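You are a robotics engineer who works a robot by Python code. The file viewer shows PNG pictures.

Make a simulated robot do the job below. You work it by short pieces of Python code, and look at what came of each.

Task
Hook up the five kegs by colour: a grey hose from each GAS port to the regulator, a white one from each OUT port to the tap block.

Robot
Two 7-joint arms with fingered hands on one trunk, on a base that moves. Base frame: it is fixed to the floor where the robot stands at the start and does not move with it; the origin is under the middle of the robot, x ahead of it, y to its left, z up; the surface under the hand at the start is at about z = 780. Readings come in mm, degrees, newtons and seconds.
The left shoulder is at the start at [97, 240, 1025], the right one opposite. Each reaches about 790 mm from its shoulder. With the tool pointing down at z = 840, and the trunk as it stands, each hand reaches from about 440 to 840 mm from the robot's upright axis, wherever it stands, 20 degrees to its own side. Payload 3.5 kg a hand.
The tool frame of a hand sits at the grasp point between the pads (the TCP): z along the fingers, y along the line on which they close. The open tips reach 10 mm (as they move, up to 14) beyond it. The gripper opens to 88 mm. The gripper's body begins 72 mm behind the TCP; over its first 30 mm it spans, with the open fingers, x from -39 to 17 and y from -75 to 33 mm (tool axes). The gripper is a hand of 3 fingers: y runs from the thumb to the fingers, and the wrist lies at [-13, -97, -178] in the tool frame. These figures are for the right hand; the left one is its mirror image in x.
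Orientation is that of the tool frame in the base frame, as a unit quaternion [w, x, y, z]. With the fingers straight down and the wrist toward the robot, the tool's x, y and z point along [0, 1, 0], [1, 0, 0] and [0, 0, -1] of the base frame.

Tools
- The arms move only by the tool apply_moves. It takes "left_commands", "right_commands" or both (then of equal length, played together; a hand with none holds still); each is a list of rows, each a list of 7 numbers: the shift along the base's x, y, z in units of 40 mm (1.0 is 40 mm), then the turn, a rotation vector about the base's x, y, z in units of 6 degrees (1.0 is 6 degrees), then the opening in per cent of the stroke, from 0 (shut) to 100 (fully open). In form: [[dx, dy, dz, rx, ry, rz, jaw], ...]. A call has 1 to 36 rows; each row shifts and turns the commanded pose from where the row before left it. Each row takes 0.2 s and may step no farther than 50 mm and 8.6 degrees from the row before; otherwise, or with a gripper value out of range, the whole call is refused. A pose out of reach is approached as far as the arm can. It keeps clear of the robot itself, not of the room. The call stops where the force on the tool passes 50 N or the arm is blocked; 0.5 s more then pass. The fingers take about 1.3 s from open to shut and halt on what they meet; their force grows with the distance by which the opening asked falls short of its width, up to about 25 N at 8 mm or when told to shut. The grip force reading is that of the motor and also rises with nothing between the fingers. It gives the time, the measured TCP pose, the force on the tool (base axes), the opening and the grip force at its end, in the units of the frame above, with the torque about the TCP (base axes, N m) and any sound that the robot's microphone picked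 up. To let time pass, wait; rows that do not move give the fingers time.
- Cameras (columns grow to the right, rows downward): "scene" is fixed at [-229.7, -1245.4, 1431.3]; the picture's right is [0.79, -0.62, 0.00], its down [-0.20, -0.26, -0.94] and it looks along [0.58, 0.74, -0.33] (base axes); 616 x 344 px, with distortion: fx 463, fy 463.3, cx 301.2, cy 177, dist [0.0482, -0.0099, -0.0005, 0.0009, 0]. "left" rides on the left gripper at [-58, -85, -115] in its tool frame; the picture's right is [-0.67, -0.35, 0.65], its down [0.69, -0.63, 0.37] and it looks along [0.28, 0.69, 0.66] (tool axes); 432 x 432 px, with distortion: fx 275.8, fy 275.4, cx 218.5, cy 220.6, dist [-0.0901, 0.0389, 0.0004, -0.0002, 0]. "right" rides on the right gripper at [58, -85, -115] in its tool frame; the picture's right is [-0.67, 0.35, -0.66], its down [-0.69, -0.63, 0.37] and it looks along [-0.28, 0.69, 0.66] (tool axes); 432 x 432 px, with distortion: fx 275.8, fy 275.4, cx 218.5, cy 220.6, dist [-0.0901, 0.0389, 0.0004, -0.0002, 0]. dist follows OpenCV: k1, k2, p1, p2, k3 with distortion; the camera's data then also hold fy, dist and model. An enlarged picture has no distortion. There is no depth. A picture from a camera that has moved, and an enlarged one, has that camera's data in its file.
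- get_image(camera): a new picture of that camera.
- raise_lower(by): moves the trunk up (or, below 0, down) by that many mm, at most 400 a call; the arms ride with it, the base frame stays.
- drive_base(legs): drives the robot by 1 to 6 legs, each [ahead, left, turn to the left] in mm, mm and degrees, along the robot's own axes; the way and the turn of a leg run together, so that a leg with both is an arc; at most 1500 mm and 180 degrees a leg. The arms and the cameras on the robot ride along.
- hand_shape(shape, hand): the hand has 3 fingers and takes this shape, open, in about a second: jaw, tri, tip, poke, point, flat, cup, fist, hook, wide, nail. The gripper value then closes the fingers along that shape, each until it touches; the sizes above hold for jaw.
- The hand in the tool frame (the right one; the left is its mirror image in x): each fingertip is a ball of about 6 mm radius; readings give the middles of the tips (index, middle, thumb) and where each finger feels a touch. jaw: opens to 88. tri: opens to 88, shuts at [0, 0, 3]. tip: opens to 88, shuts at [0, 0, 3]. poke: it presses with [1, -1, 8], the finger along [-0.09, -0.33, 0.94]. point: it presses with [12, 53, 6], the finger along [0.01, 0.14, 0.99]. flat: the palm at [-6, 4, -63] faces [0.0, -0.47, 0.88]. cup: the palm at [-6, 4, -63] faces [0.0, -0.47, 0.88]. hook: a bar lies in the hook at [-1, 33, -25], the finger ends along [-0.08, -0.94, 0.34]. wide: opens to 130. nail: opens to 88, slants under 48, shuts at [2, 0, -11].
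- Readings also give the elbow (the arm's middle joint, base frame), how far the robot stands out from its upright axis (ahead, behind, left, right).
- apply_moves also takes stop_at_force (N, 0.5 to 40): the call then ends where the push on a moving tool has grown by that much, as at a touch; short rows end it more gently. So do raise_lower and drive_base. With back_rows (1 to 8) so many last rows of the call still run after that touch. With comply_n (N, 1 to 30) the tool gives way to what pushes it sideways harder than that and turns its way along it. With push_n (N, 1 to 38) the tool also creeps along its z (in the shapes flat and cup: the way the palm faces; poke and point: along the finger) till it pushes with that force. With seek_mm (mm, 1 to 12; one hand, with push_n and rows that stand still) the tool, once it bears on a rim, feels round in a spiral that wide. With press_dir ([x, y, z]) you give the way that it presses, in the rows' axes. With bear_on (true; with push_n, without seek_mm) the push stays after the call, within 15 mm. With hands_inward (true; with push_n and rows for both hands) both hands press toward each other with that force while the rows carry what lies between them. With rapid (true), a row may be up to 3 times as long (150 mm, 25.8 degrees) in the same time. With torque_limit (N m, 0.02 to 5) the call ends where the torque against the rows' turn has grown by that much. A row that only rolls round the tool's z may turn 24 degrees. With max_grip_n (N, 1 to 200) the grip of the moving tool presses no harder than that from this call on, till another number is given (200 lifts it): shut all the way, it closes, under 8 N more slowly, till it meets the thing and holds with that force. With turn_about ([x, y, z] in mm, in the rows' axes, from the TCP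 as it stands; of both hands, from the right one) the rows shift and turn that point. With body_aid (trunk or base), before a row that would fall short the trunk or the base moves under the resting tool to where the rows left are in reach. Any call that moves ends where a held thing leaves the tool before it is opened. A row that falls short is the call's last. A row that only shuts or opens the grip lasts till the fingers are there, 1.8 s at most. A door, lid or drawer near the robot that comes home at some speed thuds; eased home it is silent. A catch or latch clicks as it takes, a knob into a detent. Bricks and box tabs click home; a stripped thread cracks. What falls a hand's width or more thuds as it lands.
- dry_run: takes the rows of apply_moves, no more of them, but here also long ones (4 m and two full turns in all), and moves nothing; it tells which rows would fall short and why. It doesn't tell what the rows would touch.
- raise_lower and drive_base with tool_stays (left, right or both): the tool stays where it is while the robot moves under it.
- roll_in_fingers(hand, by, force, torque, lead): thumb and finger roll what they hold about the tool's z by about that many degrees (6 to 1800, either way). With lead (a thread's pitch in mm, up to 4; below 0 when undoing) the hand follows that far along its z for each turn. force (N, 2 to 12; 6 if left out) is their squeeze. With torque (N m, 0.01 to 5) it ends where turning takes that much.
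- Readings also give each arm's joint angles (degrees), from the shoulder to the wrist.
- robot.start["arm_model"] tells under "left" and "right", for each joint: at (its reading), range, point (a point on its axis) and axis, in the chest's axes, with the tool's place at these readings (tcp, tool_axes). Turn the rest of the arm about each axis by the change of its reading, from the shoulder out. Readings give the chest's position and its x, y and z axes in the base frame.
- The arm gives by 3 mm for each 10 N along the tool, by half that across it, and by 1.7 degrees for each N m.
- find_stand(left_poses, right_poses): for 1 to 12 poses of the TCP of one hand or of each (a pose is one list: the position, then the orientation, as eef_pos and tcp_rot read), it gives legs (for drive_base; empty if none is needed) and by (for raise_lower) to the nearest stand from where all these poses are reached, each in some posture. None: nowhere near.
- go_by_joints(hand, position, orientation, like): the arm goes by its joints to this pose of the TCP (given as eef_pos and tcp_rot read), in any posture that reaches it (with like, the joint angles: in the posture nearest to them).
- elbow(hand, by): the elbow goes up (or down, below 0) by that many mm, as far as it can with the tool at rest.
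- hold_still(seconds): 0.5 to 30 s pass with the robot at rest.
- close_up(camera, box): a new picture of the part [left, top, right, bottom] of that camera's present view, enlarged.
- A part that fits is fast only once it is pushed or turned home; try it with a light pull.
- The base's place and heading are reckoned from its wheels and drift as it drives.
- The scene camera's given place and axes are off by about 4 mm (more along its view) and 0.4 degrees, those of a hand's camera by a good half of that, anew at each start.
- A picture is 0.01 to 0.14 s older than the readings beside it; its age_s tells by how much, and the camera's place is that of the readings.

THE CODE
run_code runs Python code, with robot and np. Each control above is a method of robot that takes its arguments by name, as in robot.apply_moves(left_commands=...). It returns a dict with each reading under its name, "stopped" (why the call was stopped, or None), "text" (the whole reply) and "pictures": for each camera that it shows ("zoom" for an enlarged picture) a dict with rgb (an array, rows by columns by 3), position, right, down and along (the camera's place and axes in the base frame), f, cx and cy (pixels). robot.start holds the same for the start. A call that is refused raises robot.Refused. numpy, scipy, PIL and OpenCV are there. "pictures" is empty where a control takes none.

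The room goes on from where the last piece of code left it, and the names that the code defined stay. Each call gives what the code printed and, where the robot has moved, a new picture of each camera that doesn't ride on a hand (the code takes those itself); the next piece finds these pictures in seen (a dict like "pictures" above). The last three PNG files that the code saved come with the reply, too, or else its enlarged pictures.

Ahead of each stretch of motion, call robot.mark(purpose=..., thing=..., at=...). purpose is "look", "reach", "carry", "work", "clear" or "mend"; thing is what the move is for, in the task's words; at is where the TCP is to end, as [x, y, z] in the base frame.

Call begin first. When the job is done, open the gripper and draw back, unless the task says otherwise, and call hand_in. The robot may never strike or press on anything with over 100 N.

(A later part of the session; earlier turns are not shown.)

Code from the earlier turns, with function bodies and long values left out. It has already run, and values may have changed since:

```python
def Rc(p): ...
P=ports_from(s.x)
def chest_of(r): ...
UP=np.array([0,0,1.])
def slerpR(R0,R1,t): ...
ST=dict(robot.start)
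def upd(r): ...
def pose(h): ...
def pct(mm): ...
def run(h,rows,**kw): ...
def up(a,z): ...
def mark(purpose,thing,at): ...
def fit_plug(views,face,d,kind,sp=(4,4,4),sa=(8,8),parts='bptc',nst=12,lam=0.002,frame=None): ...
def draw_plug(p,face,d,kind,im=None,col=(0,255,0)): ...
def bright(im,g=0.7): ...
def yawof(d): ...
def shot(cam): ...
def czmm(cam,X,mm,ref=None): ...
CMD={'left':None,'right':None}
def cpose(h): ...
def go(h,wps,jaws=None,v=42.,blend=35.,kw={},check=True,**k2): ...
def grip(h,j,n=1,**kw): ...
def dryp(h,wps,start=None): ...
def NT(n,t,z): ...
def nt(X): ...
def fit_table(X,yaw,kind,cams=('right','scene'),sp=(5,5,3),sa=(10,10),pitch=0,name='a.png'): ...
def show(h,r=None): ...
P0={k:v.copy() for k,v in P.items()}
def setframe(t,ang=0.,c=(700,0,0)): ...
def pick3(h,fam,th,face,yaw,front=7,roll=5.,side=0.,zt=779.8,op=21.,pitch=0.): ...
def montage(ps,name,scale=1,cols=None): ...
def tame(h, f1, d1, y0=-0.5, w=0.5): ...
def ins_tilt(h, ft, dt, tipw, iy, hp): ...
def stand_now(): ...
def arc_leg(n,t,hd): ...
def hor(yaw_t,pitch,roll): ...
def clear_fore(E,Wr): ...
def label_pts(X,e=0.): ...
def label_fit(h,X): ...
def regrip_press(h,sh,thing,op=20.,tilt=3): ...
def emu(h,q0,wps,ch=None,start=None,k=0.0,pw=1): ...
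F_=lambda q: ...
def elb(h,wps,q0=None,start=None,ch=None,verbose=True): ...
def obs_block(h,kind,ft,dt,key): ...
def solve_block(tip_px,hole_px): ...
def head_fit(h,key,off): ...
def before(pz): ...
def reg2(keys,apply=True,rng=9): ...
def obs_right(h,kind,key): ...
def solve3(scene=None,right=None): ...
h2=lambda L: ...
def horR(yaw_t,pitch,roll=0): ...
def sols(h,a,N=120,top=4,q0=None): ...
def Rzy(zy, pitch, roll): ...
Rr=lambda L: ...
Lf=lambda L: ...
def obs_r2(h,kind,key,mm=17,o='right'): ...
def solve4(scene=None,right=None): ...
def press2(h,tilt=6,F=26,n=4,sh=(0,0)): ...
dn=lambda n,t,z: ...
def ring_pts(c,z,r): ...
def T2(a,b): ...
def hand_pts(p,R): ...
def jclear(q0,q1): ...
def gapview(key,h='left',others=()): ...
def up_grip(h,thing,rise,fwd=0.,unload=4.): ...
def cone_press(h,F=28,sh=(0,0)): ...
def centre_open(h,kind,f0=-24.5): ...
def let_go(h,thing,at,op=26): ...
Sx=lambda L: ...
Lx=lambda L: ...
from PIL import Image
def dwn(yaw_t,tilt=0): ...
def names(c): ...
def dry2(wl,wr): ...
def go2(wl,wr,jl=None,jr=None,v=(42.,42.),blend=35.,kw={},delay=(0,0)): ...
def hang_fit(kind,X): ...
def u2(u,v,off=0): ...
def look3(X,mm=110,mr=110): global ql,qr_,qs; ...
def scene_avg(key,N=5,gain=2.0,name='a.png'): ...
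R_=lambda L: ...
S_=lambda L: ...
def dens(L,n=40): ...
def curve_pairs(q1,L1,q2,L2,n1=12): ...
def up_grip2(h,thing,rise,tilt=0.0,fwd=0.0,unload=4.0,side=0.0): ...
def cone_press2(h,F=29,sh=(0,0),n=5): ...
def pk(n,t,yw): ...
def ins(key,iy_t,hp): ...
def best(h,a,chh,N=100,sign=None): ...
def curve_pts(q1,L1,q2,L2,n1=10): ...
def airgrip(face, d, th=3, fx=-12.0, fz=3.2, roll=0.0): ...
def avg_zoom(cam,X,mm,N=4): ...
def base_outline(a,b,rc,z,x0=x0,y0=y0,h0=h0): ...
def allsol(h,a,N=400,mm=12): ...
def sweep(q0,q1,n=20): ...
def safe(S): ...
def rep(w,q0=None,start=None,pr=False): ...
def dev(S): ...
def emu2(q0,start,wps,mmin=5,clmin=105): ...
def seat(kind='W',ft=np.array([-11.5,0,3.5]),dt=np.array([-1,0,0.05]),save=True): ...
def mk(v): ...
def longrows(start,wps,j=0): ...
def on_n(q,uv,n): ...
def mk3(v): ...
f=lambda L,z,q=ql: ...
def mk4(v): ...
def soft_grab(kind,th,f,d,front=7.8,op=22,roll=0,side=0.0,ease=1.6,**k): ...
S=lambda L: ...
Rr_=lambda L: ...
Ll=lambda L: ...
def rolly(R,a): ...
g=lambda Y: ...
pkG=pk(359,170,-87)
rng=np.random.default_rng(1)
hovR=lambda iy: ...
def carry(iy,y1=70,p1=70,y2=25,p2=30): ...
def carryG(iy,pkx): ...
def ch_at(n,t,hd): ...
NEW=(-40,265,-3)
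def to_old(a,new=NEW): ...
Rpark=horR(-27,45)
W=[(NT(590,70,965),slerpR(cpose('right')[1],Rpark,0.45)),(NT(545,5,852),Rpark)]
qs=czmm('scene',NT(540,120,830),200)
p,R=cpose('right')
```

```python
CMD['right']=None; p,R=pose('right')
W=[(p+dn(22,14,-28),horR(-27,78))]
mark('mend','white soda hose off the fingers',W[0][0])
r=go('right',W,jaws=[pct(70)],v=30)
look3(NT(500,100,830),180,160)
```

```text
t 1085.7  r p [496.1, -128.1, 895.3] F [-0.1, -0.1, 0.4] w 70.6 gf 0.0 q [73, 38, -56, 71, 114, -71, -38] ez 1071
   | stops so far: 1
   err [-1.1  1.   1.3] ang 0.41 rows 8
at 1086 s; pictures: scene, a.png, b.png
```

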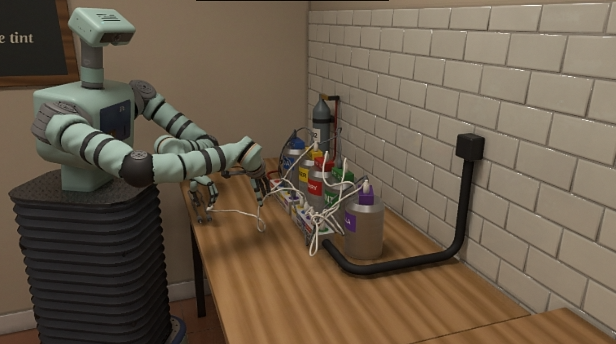

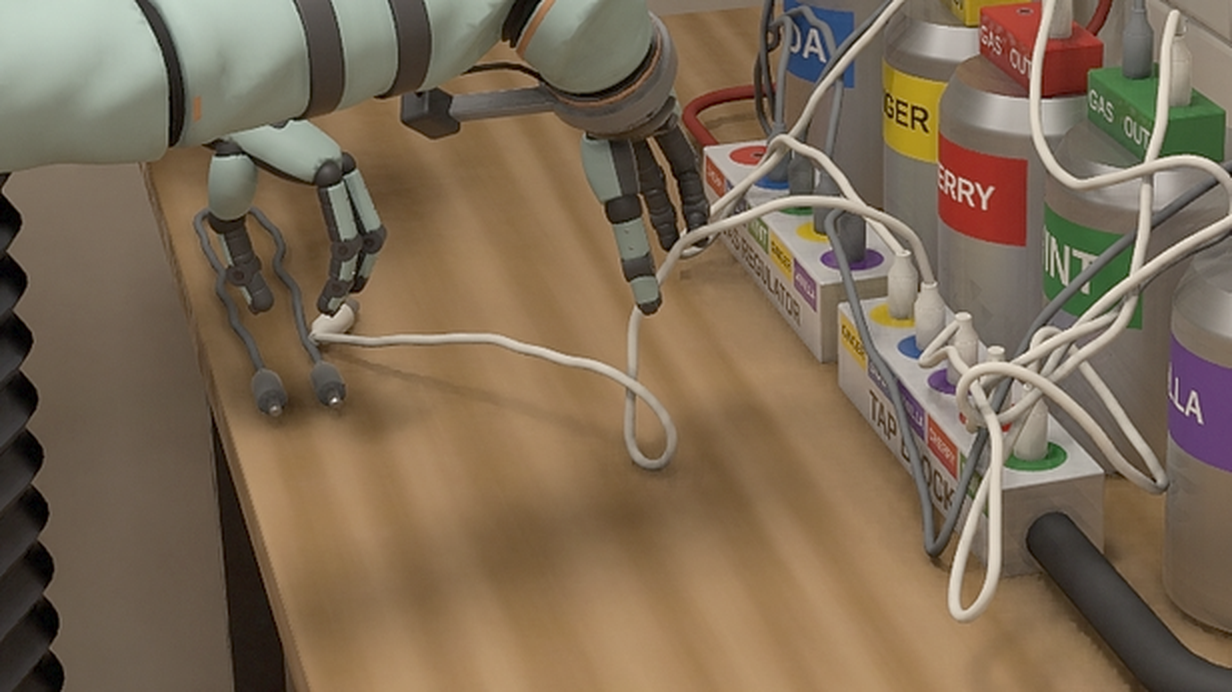

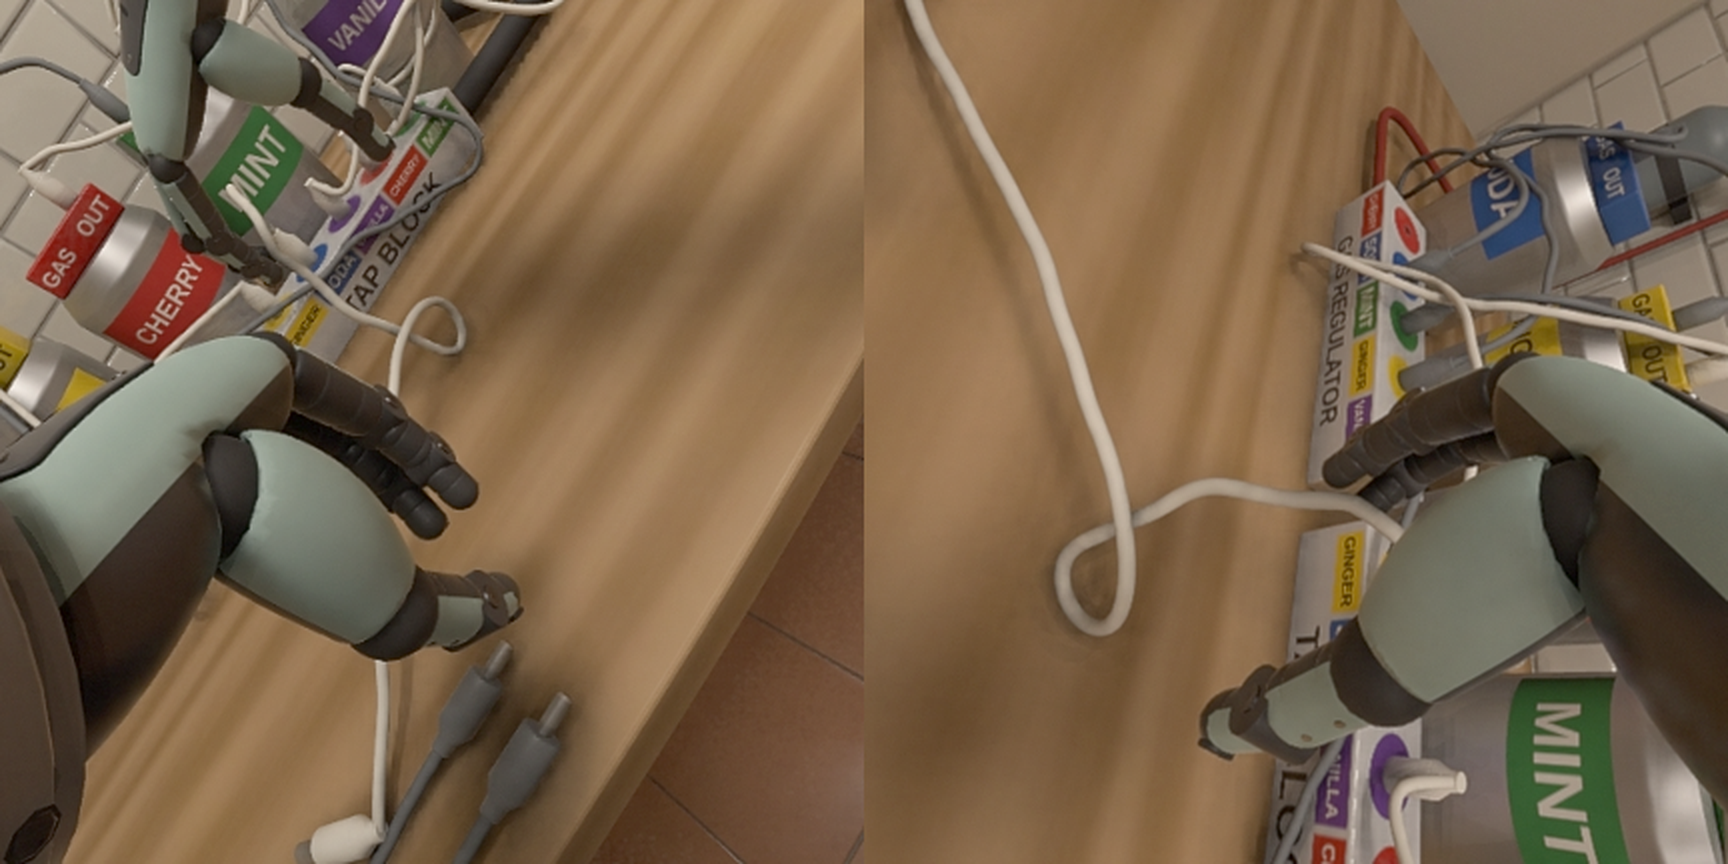

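```python
p,R=cpose('right')
W=[(p+[0,0,60],R),(NT(425,-110,1030),Rpark)]
mark('clear','white soda hose',W[-1][0])
r=go('right',W,jaws=[pct(60),pct(24)],v=42)
leg=arc_leg(*NEW); print(leg)
mark('reach','grey cherry hose',pkG[0])
r=robot.drive_base(legs=[[float(x) for x in leg]]); upd(r); CMD['left']=None; CMD['right']=None; ch=chest_of(ST); print(r['stopped'],stand_now())
show('left'); show('right'); print(nt(pose('left')[0]).round(),nt(pose('right')[0]).round())
ql=shot('left'); qr_=shot('right'); qs=czmm('scene',NT(420,200,800),130)
Image.fromarray(bright(qs['rgb'])).resize((1232,692),Image.LANCZOS).save('a.png')
Image.fromarray(np.hstack([bright(ql['rgb']),bright(qr_['rgb'])])).resize((1728,864),Image.LANCZOS).save('b.png')
```

```text
t 1087.7  r p [367.2, -238.1, 1030.5] F [0.6, 0.0, -0.1] w 25.3 gf 12.0 q [57, 71, -36, 102, 108, -54, -56] ez 1112
   | stops so far: 1
   err [-0.5  1.7  0.5] ang 0.21 rows 8
[-24.23506443973785, -118.8584356224733, 25.1]
None (array([-39.84, 271.37,   0.  ]), -3.099999999999998)
t 1089.4  l p [400.4, 62.0, 866.8] F [0.4, -0.1, 1.0] w 23.0 gf 0.0 q [62, 13, -66, 111, 72, -143, 148] ez 972
t 1089.4  r p [510.6, -163.0, 1029.8] F [0.4, 0.3, -0.1] w 24.4 gf 0.1 q [57, 71, -36, 102, 108, -54, -55] ez 1114
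[360. 186. 867.] [ 536.    8. 1030.]
at 1089 s; pictures: scene, a.png, b.png
```

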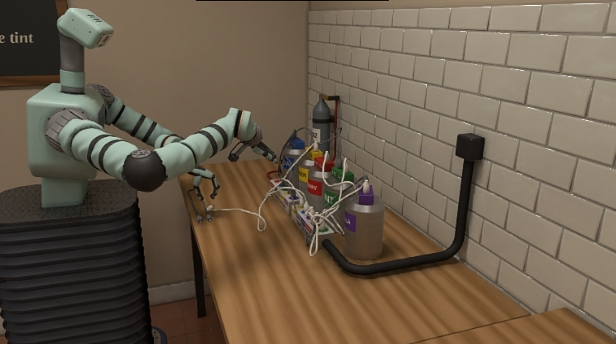

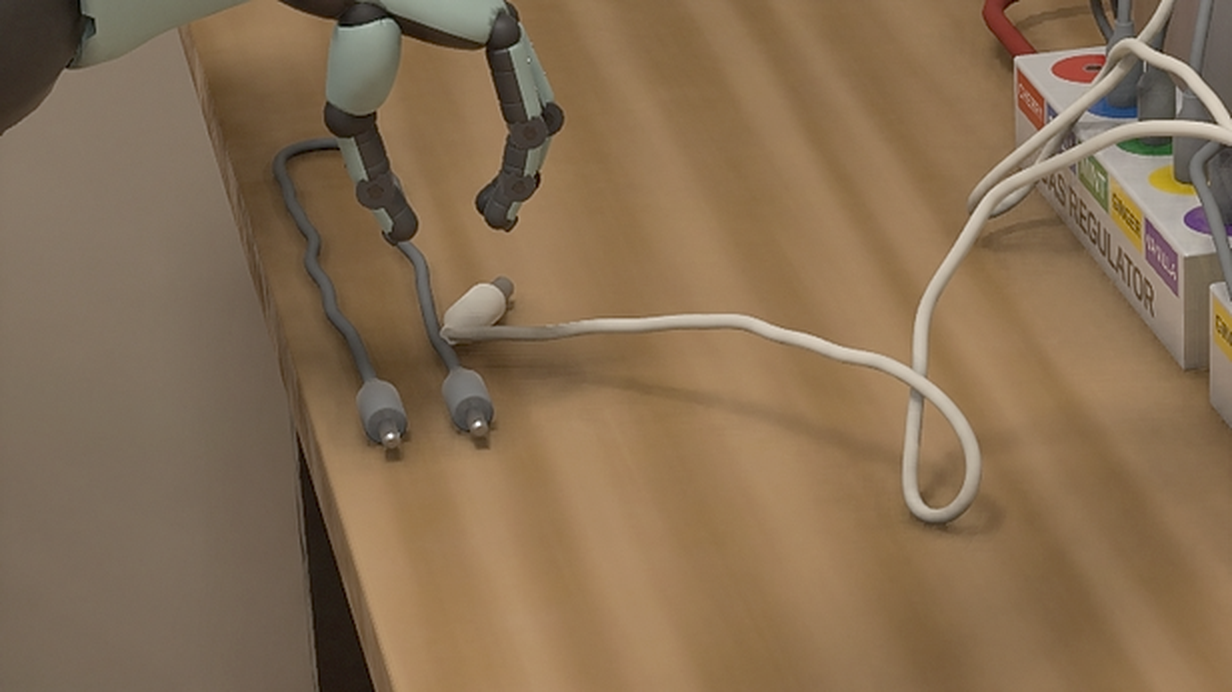

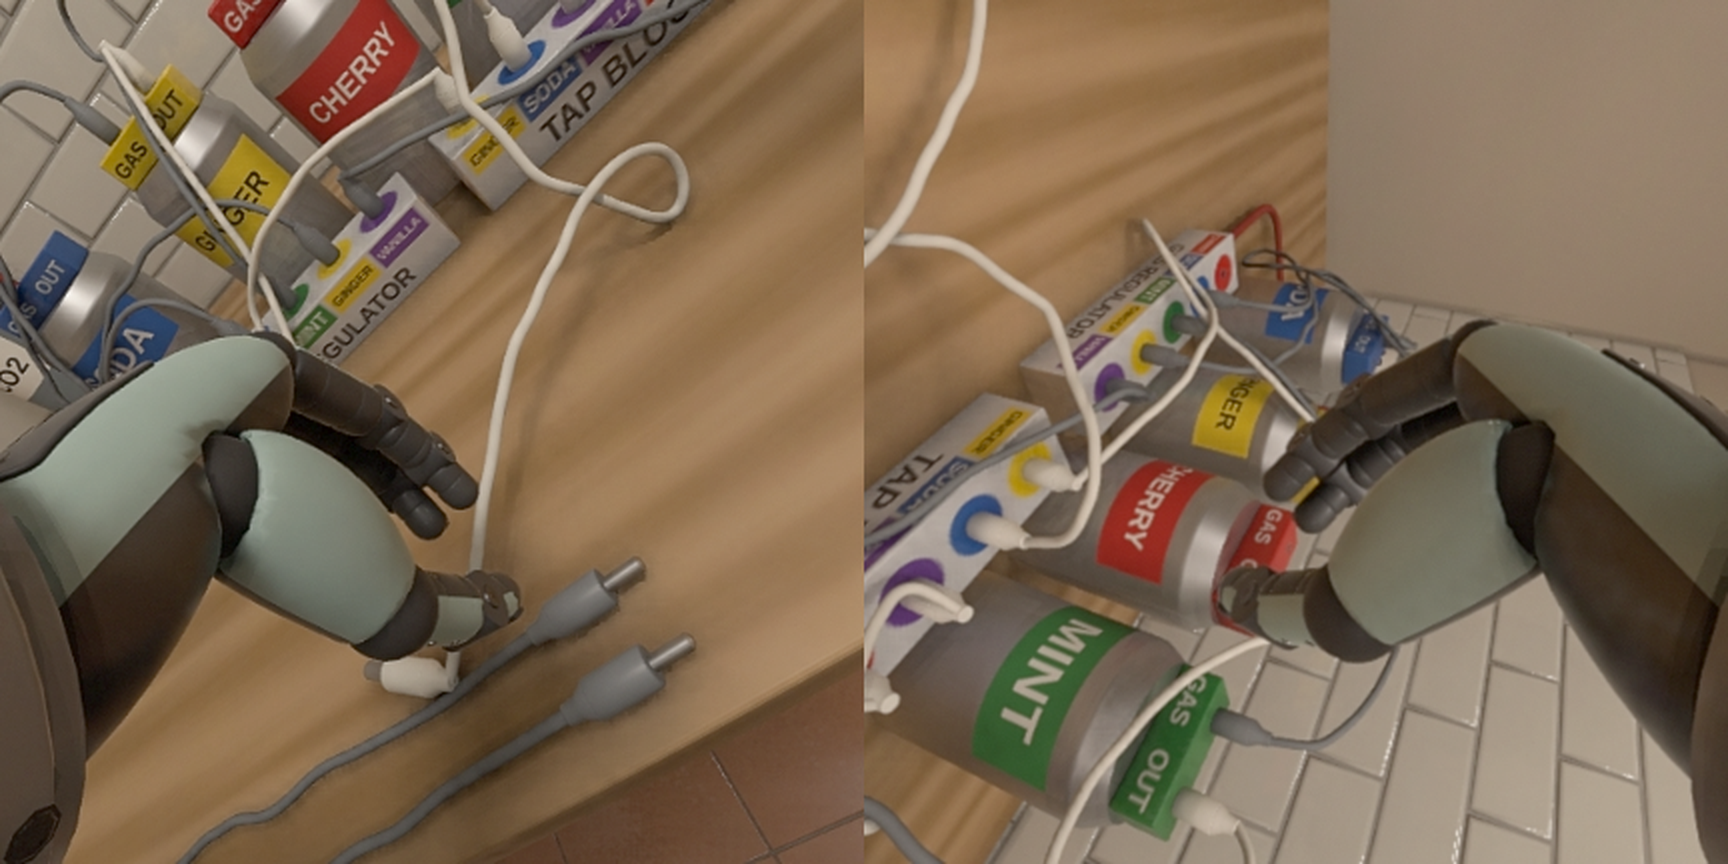

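```python
ims=[]; D={}
for k_,kind in(('Tsoda','W'),('Rginger','G'),('Tvanilla','W'),('Rvanilla','G')):
    X=P[k_]; vs=[czmm(c,X+[0,0,15],35) for c in('left','right')]
    fc,dd,sc=fit_plug(vs,X,-UP,kind,sp=(6,6,2),sa=(0.3,0.3)); D[k_]=fc-X; print(k_,(fc-X).round(1),round(sc,2))
    ims+= [np.array(bright(draw_plug(q_,fc,dd,kind),0.8)) for q_ in vs]
Image.fromarray(np.vstack([np.hstack(ims[:4]),np.hstack(ims[4:])])).save('b.png')
fG,dG,_=fit_table(NT(360,170,787.8),-87-18.6,'G',cams=('left',),sp=(5,5,0.5),sa=(8,1.5))
fG2,dG2,_=fit_table(NT(327,170,787.8),-87-18.6,'G',cams=('left',),sp=(5,5,0.5),sa=(8,1.5),name='c.png')
```

```text
Tsoda [1.5 2.9 0.8] 0.43
Rginger [3.3 1.7 0.5] 0.4
Tvanilla [ 2.1  2.7 -0.4] 0.26
Rvanilla [2.8 2.  0.7] 0.3
plug [399.23  52.13 787.53] nt [361.75 176.75 787.53] yaw -108.6 pitch -1.0 sc 0.51
plug [368.89  62.59 787.8 ] nt [329.66 176.98 787.8 ] yaw -108.5 pitch -1.8 sc 0.51
at 1089 s; pictures: b.png, a.png, c.png
```

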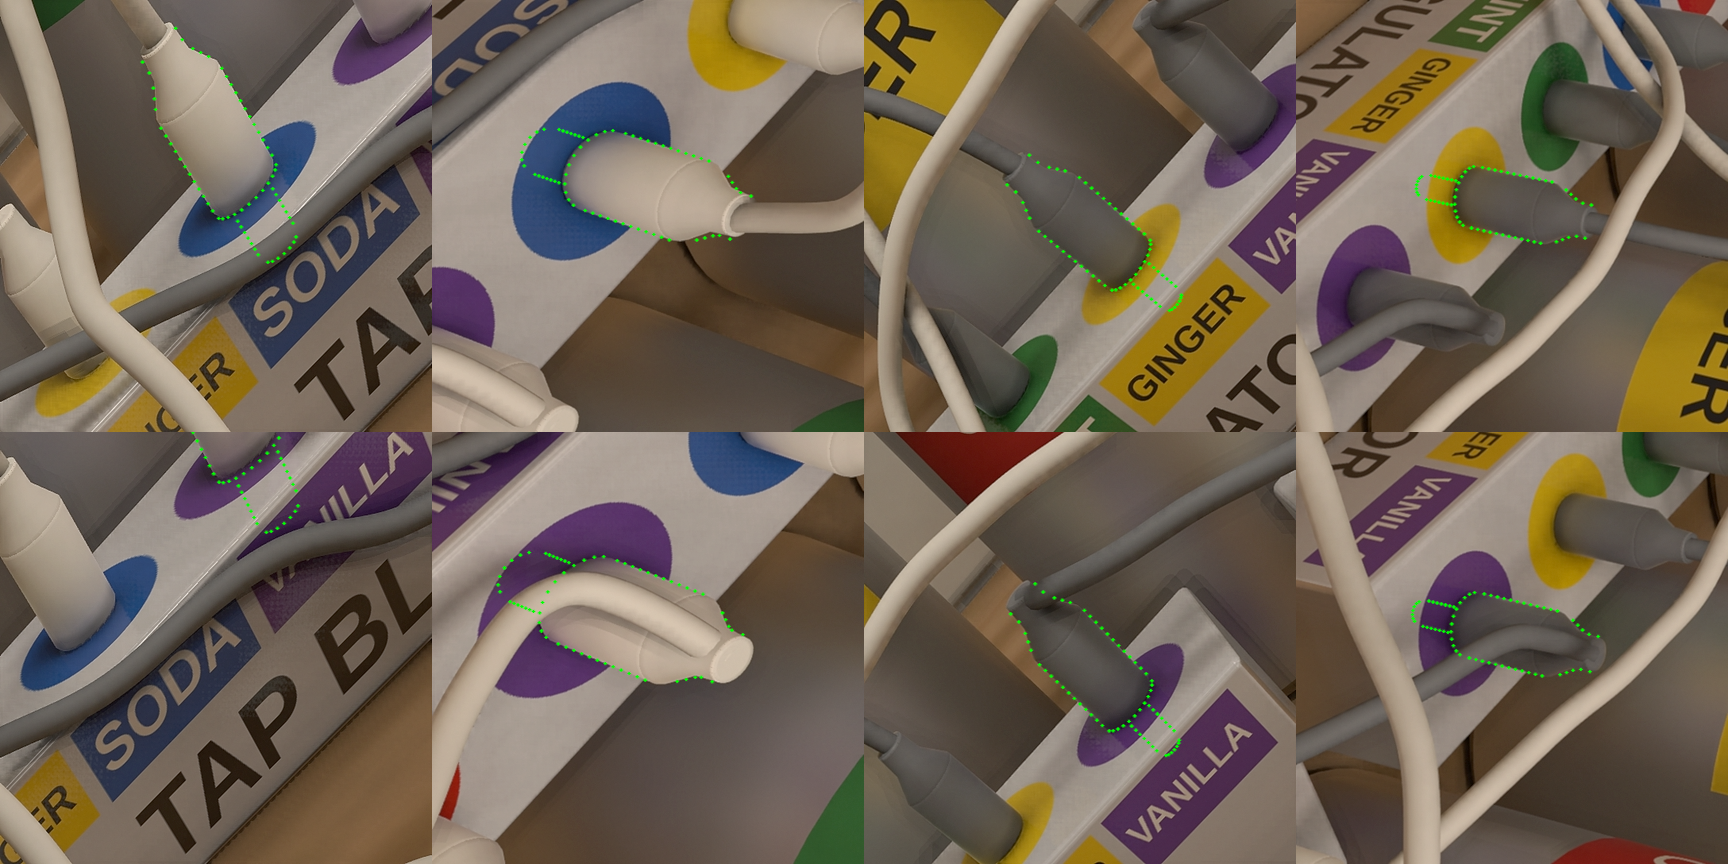

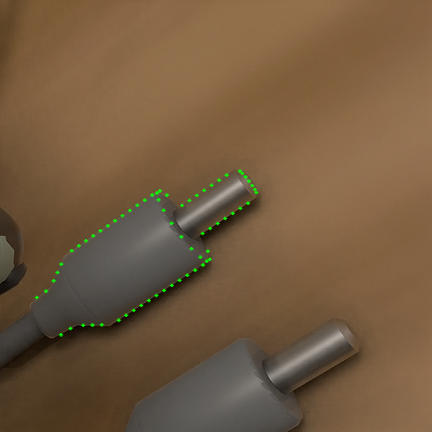

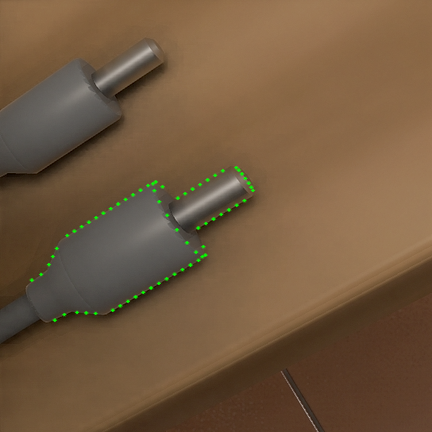

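```python
setframe(P['Tsoda']-P0['Tsoda']+np.array([3.3,1.7,0]),0.0); OFF=np.array([1.0,0,0]); print(nt(P['Rcherry']).round(1),nt(fG).round(1))
ch=chest_of(ST); qnow=np.array(ST['left_joint angles']); cur=pose('left')
pkG=pick3('left','B',3,fG,yawof(dG),front=5.8,roll=0,op=22)[0]
o=emu2(qnow,cur,[up(pkG,30),pkG],mmin=5,clmin=90); qpk=o[3][-1,:7]; print(o[:3],qpk.round())
def mkc(v):
    h_=up(ins('Rcherry',v[0],6.5),11)
    return [up(pkG,30),(NT(v[1],v[2],v[3]),hor(v[4],v[5],0)),(NT(v[6],v[7],v[8]),hor(v[9],v[10],0)),(h_[0]-40*h_[1][:,2]+[0,0,10],h_[1]),h_]
res=[]
for k in range(120):
    v=[rng.uniform(-18,-5),rng.uniform(370,410),rng.uniform(220,270),rng.uniform(860,885),rng.uniform(55,85),rng.uniform(60,85),rng.uniform(460,520),rng.uniform(320,380),rng.uniform(875,900),rng.uniform(5,35),rng.uniform(15,45)]
    o=emu2(qpk,pkG,mkc(v),mmin=10,clmin=100)
    if o is not None: res.append((o[0],o[1],o[2],np.round(v),o[3][-1,:7].round(),o[3]))
res.sort(key=lambda r:-(min(r[0],25)-r[2]*0.8)); print(len(res))
for r_ in res[:4]: print(np.round(r_[:3]),r_[3],r_[4])
print(res[0][5][::3].round())
```

```text
[654.1 351.  830.8] [361.7 176.7 787.5]
(np.float64(30.59256314980746), 182.2006680021764, np.float64(10.490986934183212)) [  60.   16.  -74.  103.   55. -118.  135.]
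106
[ 24. 122.   8.] [-13. 396. 231. 872.  55.  77. 512. 372. 897.  11.  44.] [ 48.  34. -40.  65. -38.  22. -11.]
[ 29. 122.  10.] [-17. 396. 223. 875.  74.  75. 519. 357. 879.  33.  24.] [  84.   41. -118.   62.  -83.  -52.  127.]
[ 25. 122.  10.] [-15. 390. 236. 876.  72.  77. 486. 334. 875.  23.  22.] [  86.   40. -122.   64.  -76.  -53.  124.]
[ 25. 122.  11.] [-10. 395. 263. 869.  70.  66. 487. 330. 884.  24.  23.] [  86.   41. -120.   68.  -67.  -51.  114.]
[[  60.   16.  -72.  105.   58. -121.  136.  283.  496.  964.  265.  210.  983.]
 [  63.   19.  -71.  109.   61. -121.  128.  296.  507.  984.  273.  222. 1009.]
 [  67.   24.  -71.  112.   62. -115.  113.  309.  526. 1008.  285.  241. 1025.]
 [  70.   29.  -71.  114.   63. -108.   98.  318.  545. 1032.  297.  259. 1042.]
 [  71.   36.  -72.  117.   59.  -99.   82.  318.  576. 1048.  310.  289. 1046.]
 [  71.   44.  -74.  119.   51.  -87.   66.  310.  614. 1064.  325.  329. 1042.]
 [  71.   52.  -75.  120.   44.  -72.   50.  297.  650. 1083.  342.  370. 1038.]
 [  72.   59.  -78.  118.   37.  -56.   34.  282.  681. 1103.  362.  414. 1034.]
 [  70.   63.  -79.  115.   27.  -41.   22.  269.  698. 1109.  382.  449. 1021.]
 [  64.   61.  -74.  108.    9.  -29.   18.  262.  698. 1079.  399.  461.  991.]
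 [  55.   56.  -65.   99.  -12.  -15.   14.  250.  691. 1037.  423.  475.  959.]
 [  45.   46.  -49.   86.  -32.    5.    3.  233.  665.  980.  454.  489.  927.]
 [  48.   34.  -40.   65.  -38.   22.  -11.  252.  610.  959.  504.  484.  902.]]
at 1089 s; pictures: none, as the robot has not moved
```

```python
res=[]
for k in range(160):
    v=[rng.uniform(-18,-8),rng.uniform(410,440),rng.uniform(195,230),rng.uniform(865,885),rng.uniform(60,85),rng.uniform(60,85),rng.uniform(500,540),rng.uniform(290,330),rng.uniform(880,900),rng.uniform(12,38),rng.uniform(15,40)]
    o=emu2(qpk,pkG,mkc(v),mmin=10,clmin=100)
    if o is not None: res.append((o[0],o[1],o[2],np.round(v),o[3][-1,:7].round(),o[3],np.abs(o[3][:,5]).min()))
res.sort(key=lambda r:-(min(r[0],28)-r[2]*0.8+min(r[6],30)*0.3)); print(len(res))
for r_ in res[:4]: print(np.round(r_[:3]),r_[3],r_[4],round(r_[6]))
vG=res[0][3]; print(res[0][5][::3].round())
print(robot.dry_run(left_commands=longrows(cur,[up(pkG,30),pkG]+mkc(vG)))['text'][:200])
```

```text
158
[ 31. 122.  10.] [-10. 433. 210. 871.  63.  84. 533. 320. 885.  33.  20.] [  84.   42. -116.   68.  -69.  -48.  111.] 48
[ 28. 122.  11.] [-17. 430. 218. 879.  81.  78. 522. 305. 884.  38.  26.] [  84.   40. -119.   62.  -82.  -52.  127.] 49
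[ 32. 122.  11.] [-10. 418. 229. 872.  66.  64. 538. 329. 896.  20.  20.] [  83.   42. -114.   68.  -71.  -46.  110.] 46
[ 29. 122.  11.] [-16. 437. 203. 869.  82.  74. 528. 326. 895.  32.  23.] [  84.   41. -118.   63.  -82.  -51.  126.] 48
[[  60.   16.  -72.  105.   58. -121.  136.  283.  496.  964.  265.  210.  983.]
 [  65.   19.  -70.  107.   61. -117.  125.  300.  507.  989.  287.  222. 1012.]
 [  69.   24.  -69.  106.   62. -106.  106.  315.  525. 1019.  321.  238. 1034.]
 [  72.   28.  -69.  105.   62. -101.   92.  323.  535. 1040.  343.  249. 1048.]
 [  74.   29.  -73.  105.   58. -103.   86.  326.  538. 1050.  340.  252. 1040.]
 [  76.   30.  -77.  106.   52. -103.   81.  328.  543. 1058.  337.  258. 1027.]
 [  77.   32.  -82.  106.   45. -103.   76.  330.  550. 1066.  336.  269. 1009.]
 [  79.   34.  -88.  106.   37. -101.   71.  331.  558. 1074.  337.  284.  989.]
 [  80.   36.  -95.  105.   28.  -99.   67.  331.  566. 1082.  341.  304.  966.]
 [  83.   41. -103.  105.   13.  -86.   65.  331.  584. 1103.  356.  344.  950.]
 [  86.   45. -110.  102.   -7.  -70.   68.  327.  604. 1122.  382.  392.  937.]
 [  87.   48. -114.   95.  -32.  -56.   79.  321.  619. 1129.  416.  439.  926.]
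 [  86.   49. -116.   83.  -62.  -49.  100.  319.  623. 1125.  458.  483.  917.]]
every row is in reach
left fingertips at the last pose, as now bent (base frame): [[725.0, 107.0, 863.0], [726.0, 107.0, 877.0], [742.0, 139.0, 868.0]]
at 1089 s; pictures: scene
```

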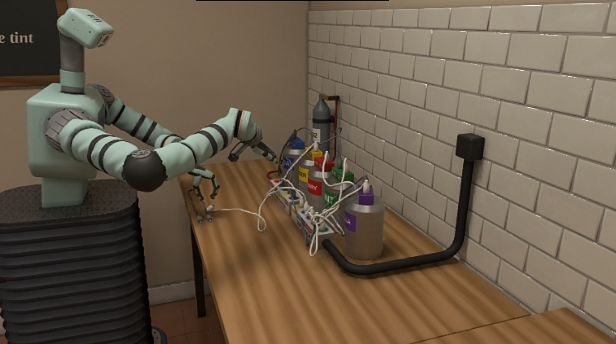

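```python
mark('reach','grey cherry hose',pkG[0])
r=go('left',[up(pkG,38)],jaws=[pct(22)],v=25)
fG,dG,_=fit_table(fG,yawof(dG),'G',cams=('left',),sp=(3,3,0.5),sa=(5,1.5))
```

```text
t 1090.8  l p [403.7, 62.2, 829.1] F [0.2, -0.4, -0.8] w 22.2 gf 0.1 q [61, 16, -69, 108, 62, -128, 138] ez 970
   | stops so far: 1
   err [ 0.3 -0.1  0.2] ang 0.35 rows 2
plug [400.28  52.37 787.59] nt [362.67 177.31 787.59] yaw -108.5 pitch -1.1 sc 0.45
at 1091 s; pictures: scene, a.png
```

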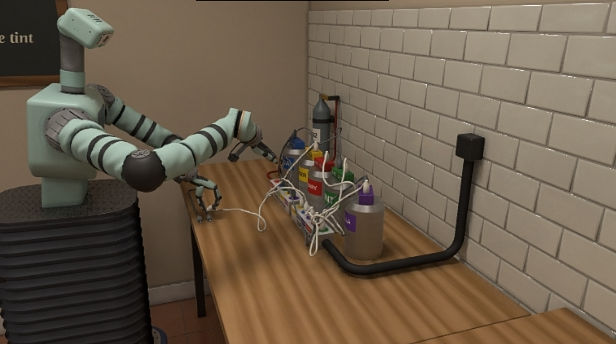

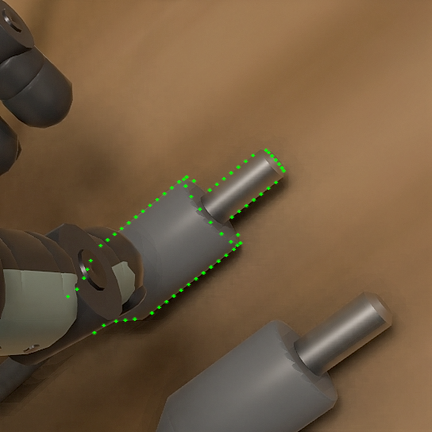

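```python
out=soft_grab('G',3,fG,dG,front=5.8,op=21,roll=0,side=0.5)
print(out, ST.get('left_touch'))
```

```text
t 1091.6  l p [405.2, 61.1, 792.1] F [0.0, 0.1, -0.4] w 21.9 gf 0.0 q [60, 16, -74, 104, 55, -119, 135] ez 963
   | stops so far: 1
   err [ 0.3 -1.3 -0.3] ang 0.43 rows 2
t 1092.2  l p [404.6, 63.2, 789.7] F [0.2, 0.2, 0.8] w 21.9 gf 0.0 q [60, 16, -74, 104, 55, -119, 135] ez 963
   | left_touch: [-, [12.9, 15.2, 10.1], -]
   | stops so far: 1
   above nominal -1.2 xy [-0.29  0.82]
t 1092.8  l p [406.1, 63.3, 793.3] F [1.0, 0.0, -0.1] w 21.4 gf 0.0 q [59, 16, -74, 104, 56, -120, 136] ez 961
   | stops so far: 1
t 1093.7  l p [406.2, 63.3, 793.4] F [-0.2, 0.4, 0.2] w 12.5 gf 6.2 q [59, 16, -74, 104, 56, -120, 136] ez 961
   | left_touch: [[-5.1, 6.6, 4.2], [9.4, 7.2, 3.5], [-0.9, -9.3, 3.6]]
   | stops so far: 1
t 1094.1  l p [406.2, 63.4, 793.4] F [-0.8, 1.3, -0.1] w 12.4 gf 5.6 q [59, 16, -74, 104, 56, -120, 136] ez 961
   | left_touch: [[-5.9, 7.2, 4.2], [8.3, 7.3, 3.6], [0.1, -9.3, 4.6]]
   | stops so far: 1
inhand [-10.98  -1.59   6.23] yaw 0.9 pitch 4.1 z0 5.4 y0 -1.8 sc 0.235 [0.75]
   seat 7.9 pitch 4.1
(array([-10.98,  -1.59,   6.23]), array([-1.  ,  0.02,  0.07])) [[-5.9, 7.2, 4.2], [8.3, 7.3, 3.6], [0.1, -9.3, 4.6]]
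at 1094 s; pictures: scene, a.png
```

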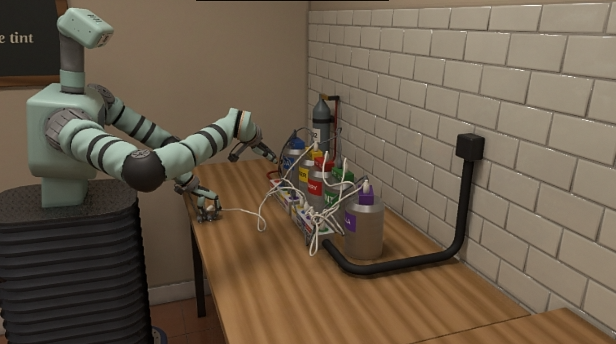

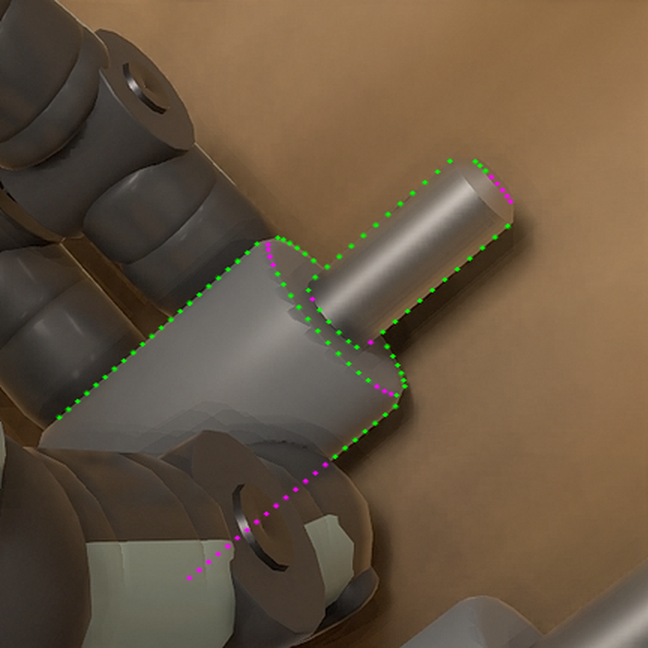

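```python
mark('mend','grey cherry hose',pose('left')[0]-[0,0,2.2])
r=run('left',[[0,0,0,0,0,0,pct(20)],[0,0,-2.2/40,0,0,0,pct(20)]]); CMD['left']=None
r=run('left',[[0,0,0,0,0,0,0]],max_grip_n=6)
r=grip('left',0)
f1,d1,s_=seat('G',ft=np.array([-11,0,3.8]),dt=np.array([-1,0,0.05]))
```

```text
t 1095.5  l p [404.3, 61.9, 789.9] F [-0.6, 0.6, 1.2] w 19.5 gf 0.0 q [59, 16, -74, 104, 55, -119, 136] ez 959
   | left_touch: [-, [12.1, 13.8, 8.9], [-3.1, -18.9, 10.4]]
   | stops so far: 1
t 1096.2  l p [404.6, 62.0, 790.3] F [-0.3, -0.6, 2.1] w 10.6 gf 6.4 q [59, 16, -74, 104, 55, -119, 135] ez 959
   | left_touch: [[-4.8, 7.0, 2.9], [9.6, 7.7, 3.1], [-2.7, -13.1, 6.4]]
   | stops so far: 1
t 1096.7  l p [404.6, 61.7, 789.7] F [0.3, -0.6, 1.9] w 12.5 gf 5.8 q [59, 16, -74, 104, 55, -119, 135] ez 960
   | left_touch: [[-5.2, 8.0, 1.5], [11.0, 9.2, 4.7], [0.7, -7.2, 0.1]]
   | stops so far: 1
inhand [-10.94   1.05   0.86] yaw 2.2 pitch 3.5 z0 0.2 y0 0.6 sc 0.225 [0.75]
   seat -0.7 pitch 3.5
at 1097 s; pictures: scene, a.png
```

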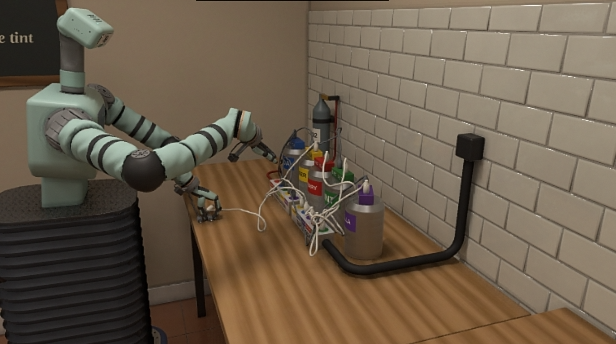

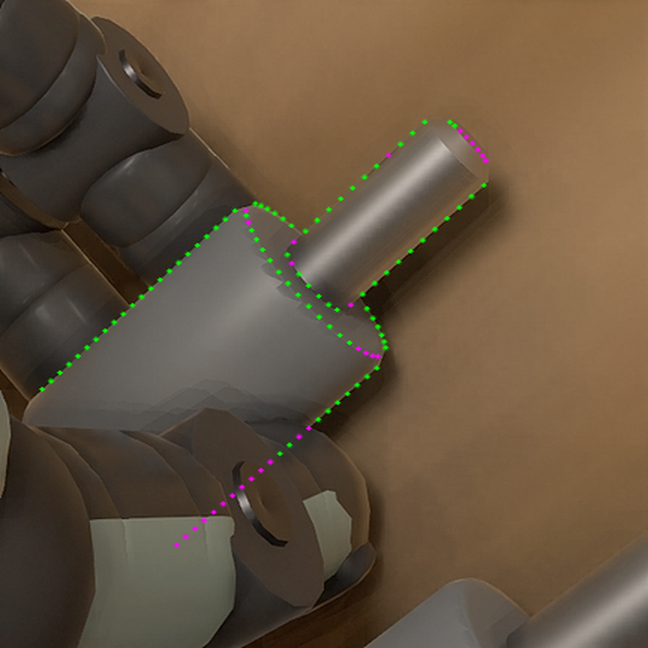

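```python
key='Rcherry'; mark('carry','grey cherry hose to the regulator',P[key]+[0,0,38])
r=run('left',[[0,0,1.5/40,0,0,0,0],[0,0,6/40,0,0,0,0],[0,0,12/40,0,0,0,0]],max_grip_n=14); CMD['left']=None
f1,d1,s_=seat('G',ft=f1,dt=d1)
if ST['left_grip_width']>8 and s_<5.5:
    FT=tame('left',f1,d1); DT=d1; v=vG
    hov,tau=ins_tilt('left',FT,DT,P[key]+OFF+[0,0,11],v[0]-18.6,6.0)
    W=[(NT(v[1],v[2],v[3]),hor(v[4],v[5],0)),(NT(v[6],v[7],v[8]),hor(v[9],v[10],0)),(hov[0]-42*hov[1][:,2]+[0,0,12],hov[1])]
    r=go('left',W,v=42)
    f1,d1,s_=seat('G',ft=f1,dt=d1)
    qs=czmm('scene',NT(540,320,830),190); Image.fromarray(bright(qs['rgb'])).resize((1232,692),Image.LANCZOS).save('b.png')
    ql=shot('left'); Image.fromarray(bright(ql['rgb'])).resize((864,864),Image.LANCZOS).save('c.png')
```

```text
t 1097.8  l p [404.2, 62.0, 808.4] F [0.4, -0.5, 0.0] w 11.2 gf 14.1 q [60, 16, -71, 106, 58, -124, 136] ez 963
   | left_touch: [[-3.7, 8.3, 1.8], [8.5, 7.9, 1.5], [0.0, -6.5, 1.4]]
   | stops so far: 1
inhand [-11.1    2.01   0.83] yaw 2.1 pitch 3.7 z0 0.1 y0 1.6 sc 0.223 [0.7]
   seat -2.1 pitch 3.7
t 1102.4  l p [698.7, 141.5, 884.4] F [-0.8, 0.3, 1.1] w 2.9 gf 6.4 q [86, 50, -116, 85, -62, -48, 96] ez 1128
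   | stops so far: 1
   err [ 0.1 -1.7 -0.9] ang 0.33 rows 21
inhand [-11.88   1.76   4.46] yaw -2.3 pitch 5.5 z0 3.3 y0 2.2 sc 0.068 [0.19]
   seat 0.2 pitch 5.5
at 1103 s; pictures: scene, a.png, b.png, c.png
```

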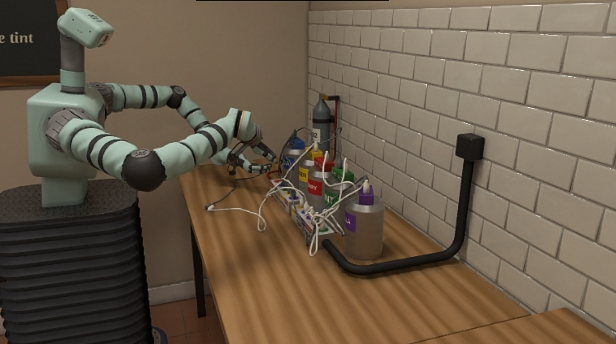

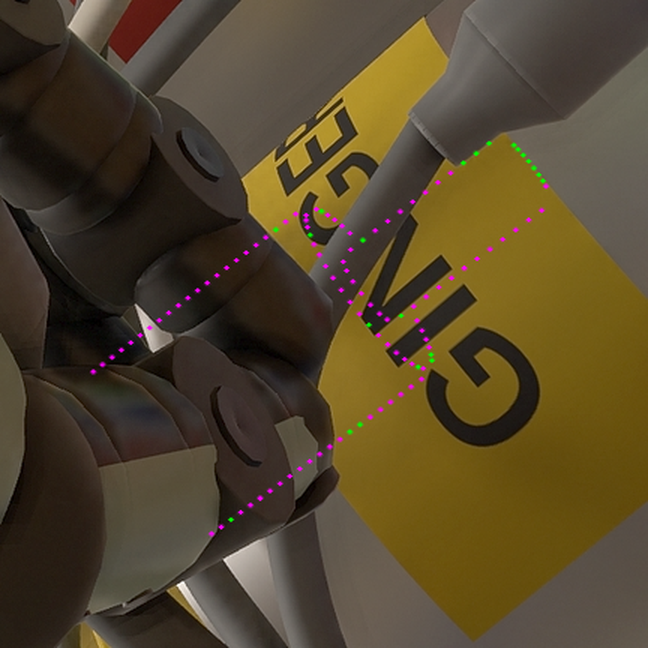

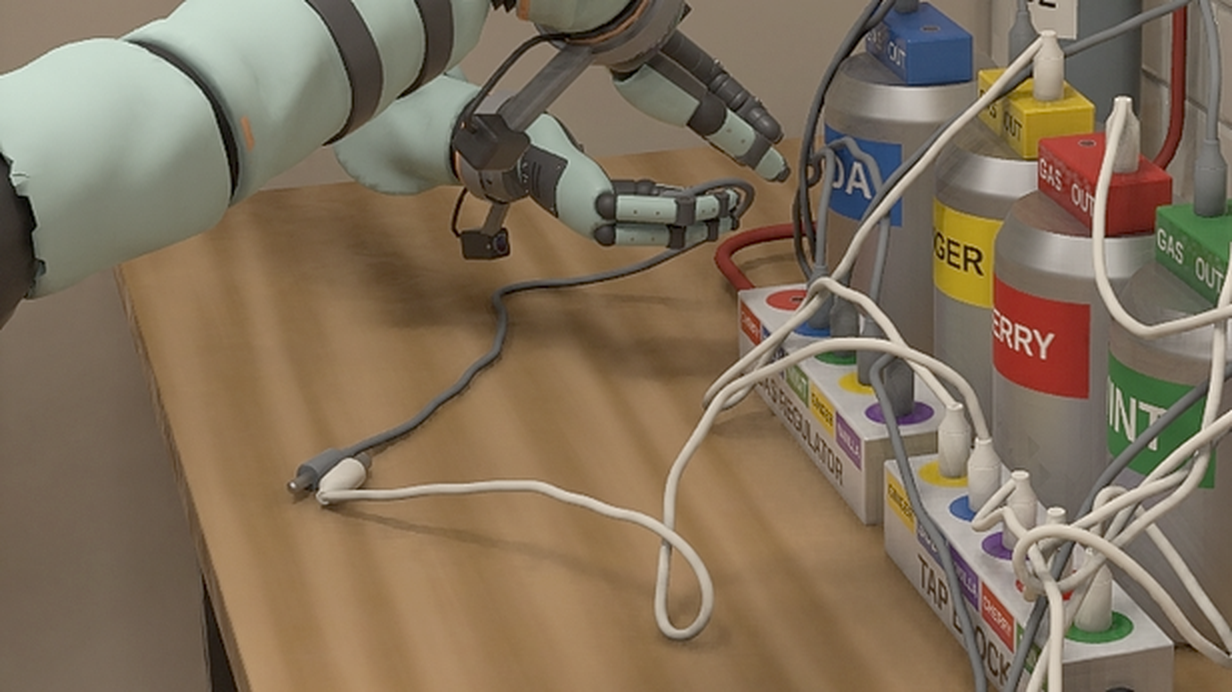

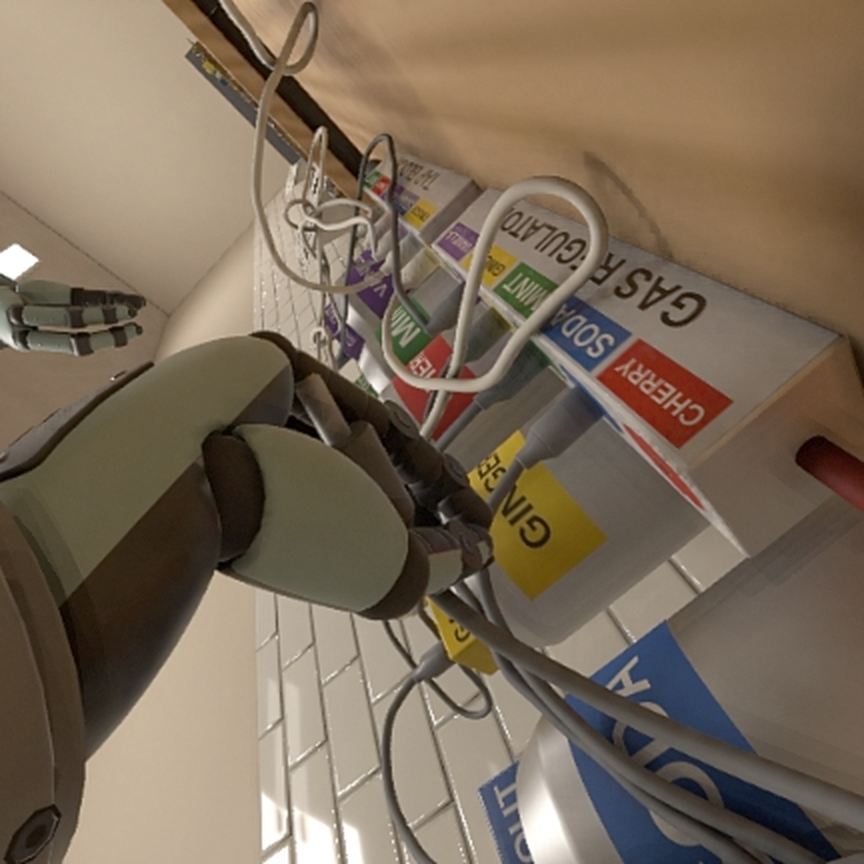

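```python
p,R=pose('left'); print(nt(p).round(1),ST['left_fingertips'],ST['left_grip_width'])
X=p+R@[0,5,-20]
q1=czmm('left',X,40); q2=avg_zoom('scene',X,45); q3=avg_zoom('right',X,70)
montage([bright(q1['rgb']),bright(q3['rgb'])],'a.png',2)
Image.fromarray(bright(q2['rgb'])).resize((1232,692),Image.LANCZOS).save('b.png')
```

```text
[617.1 357.  884.4] [[-5.2, 5.7, 1.6], [9.0, 5.3, 2.4], [-0.4, -1.2, 0.7]] 2.9
at 1103 s; pictures: a.png, b.png
```

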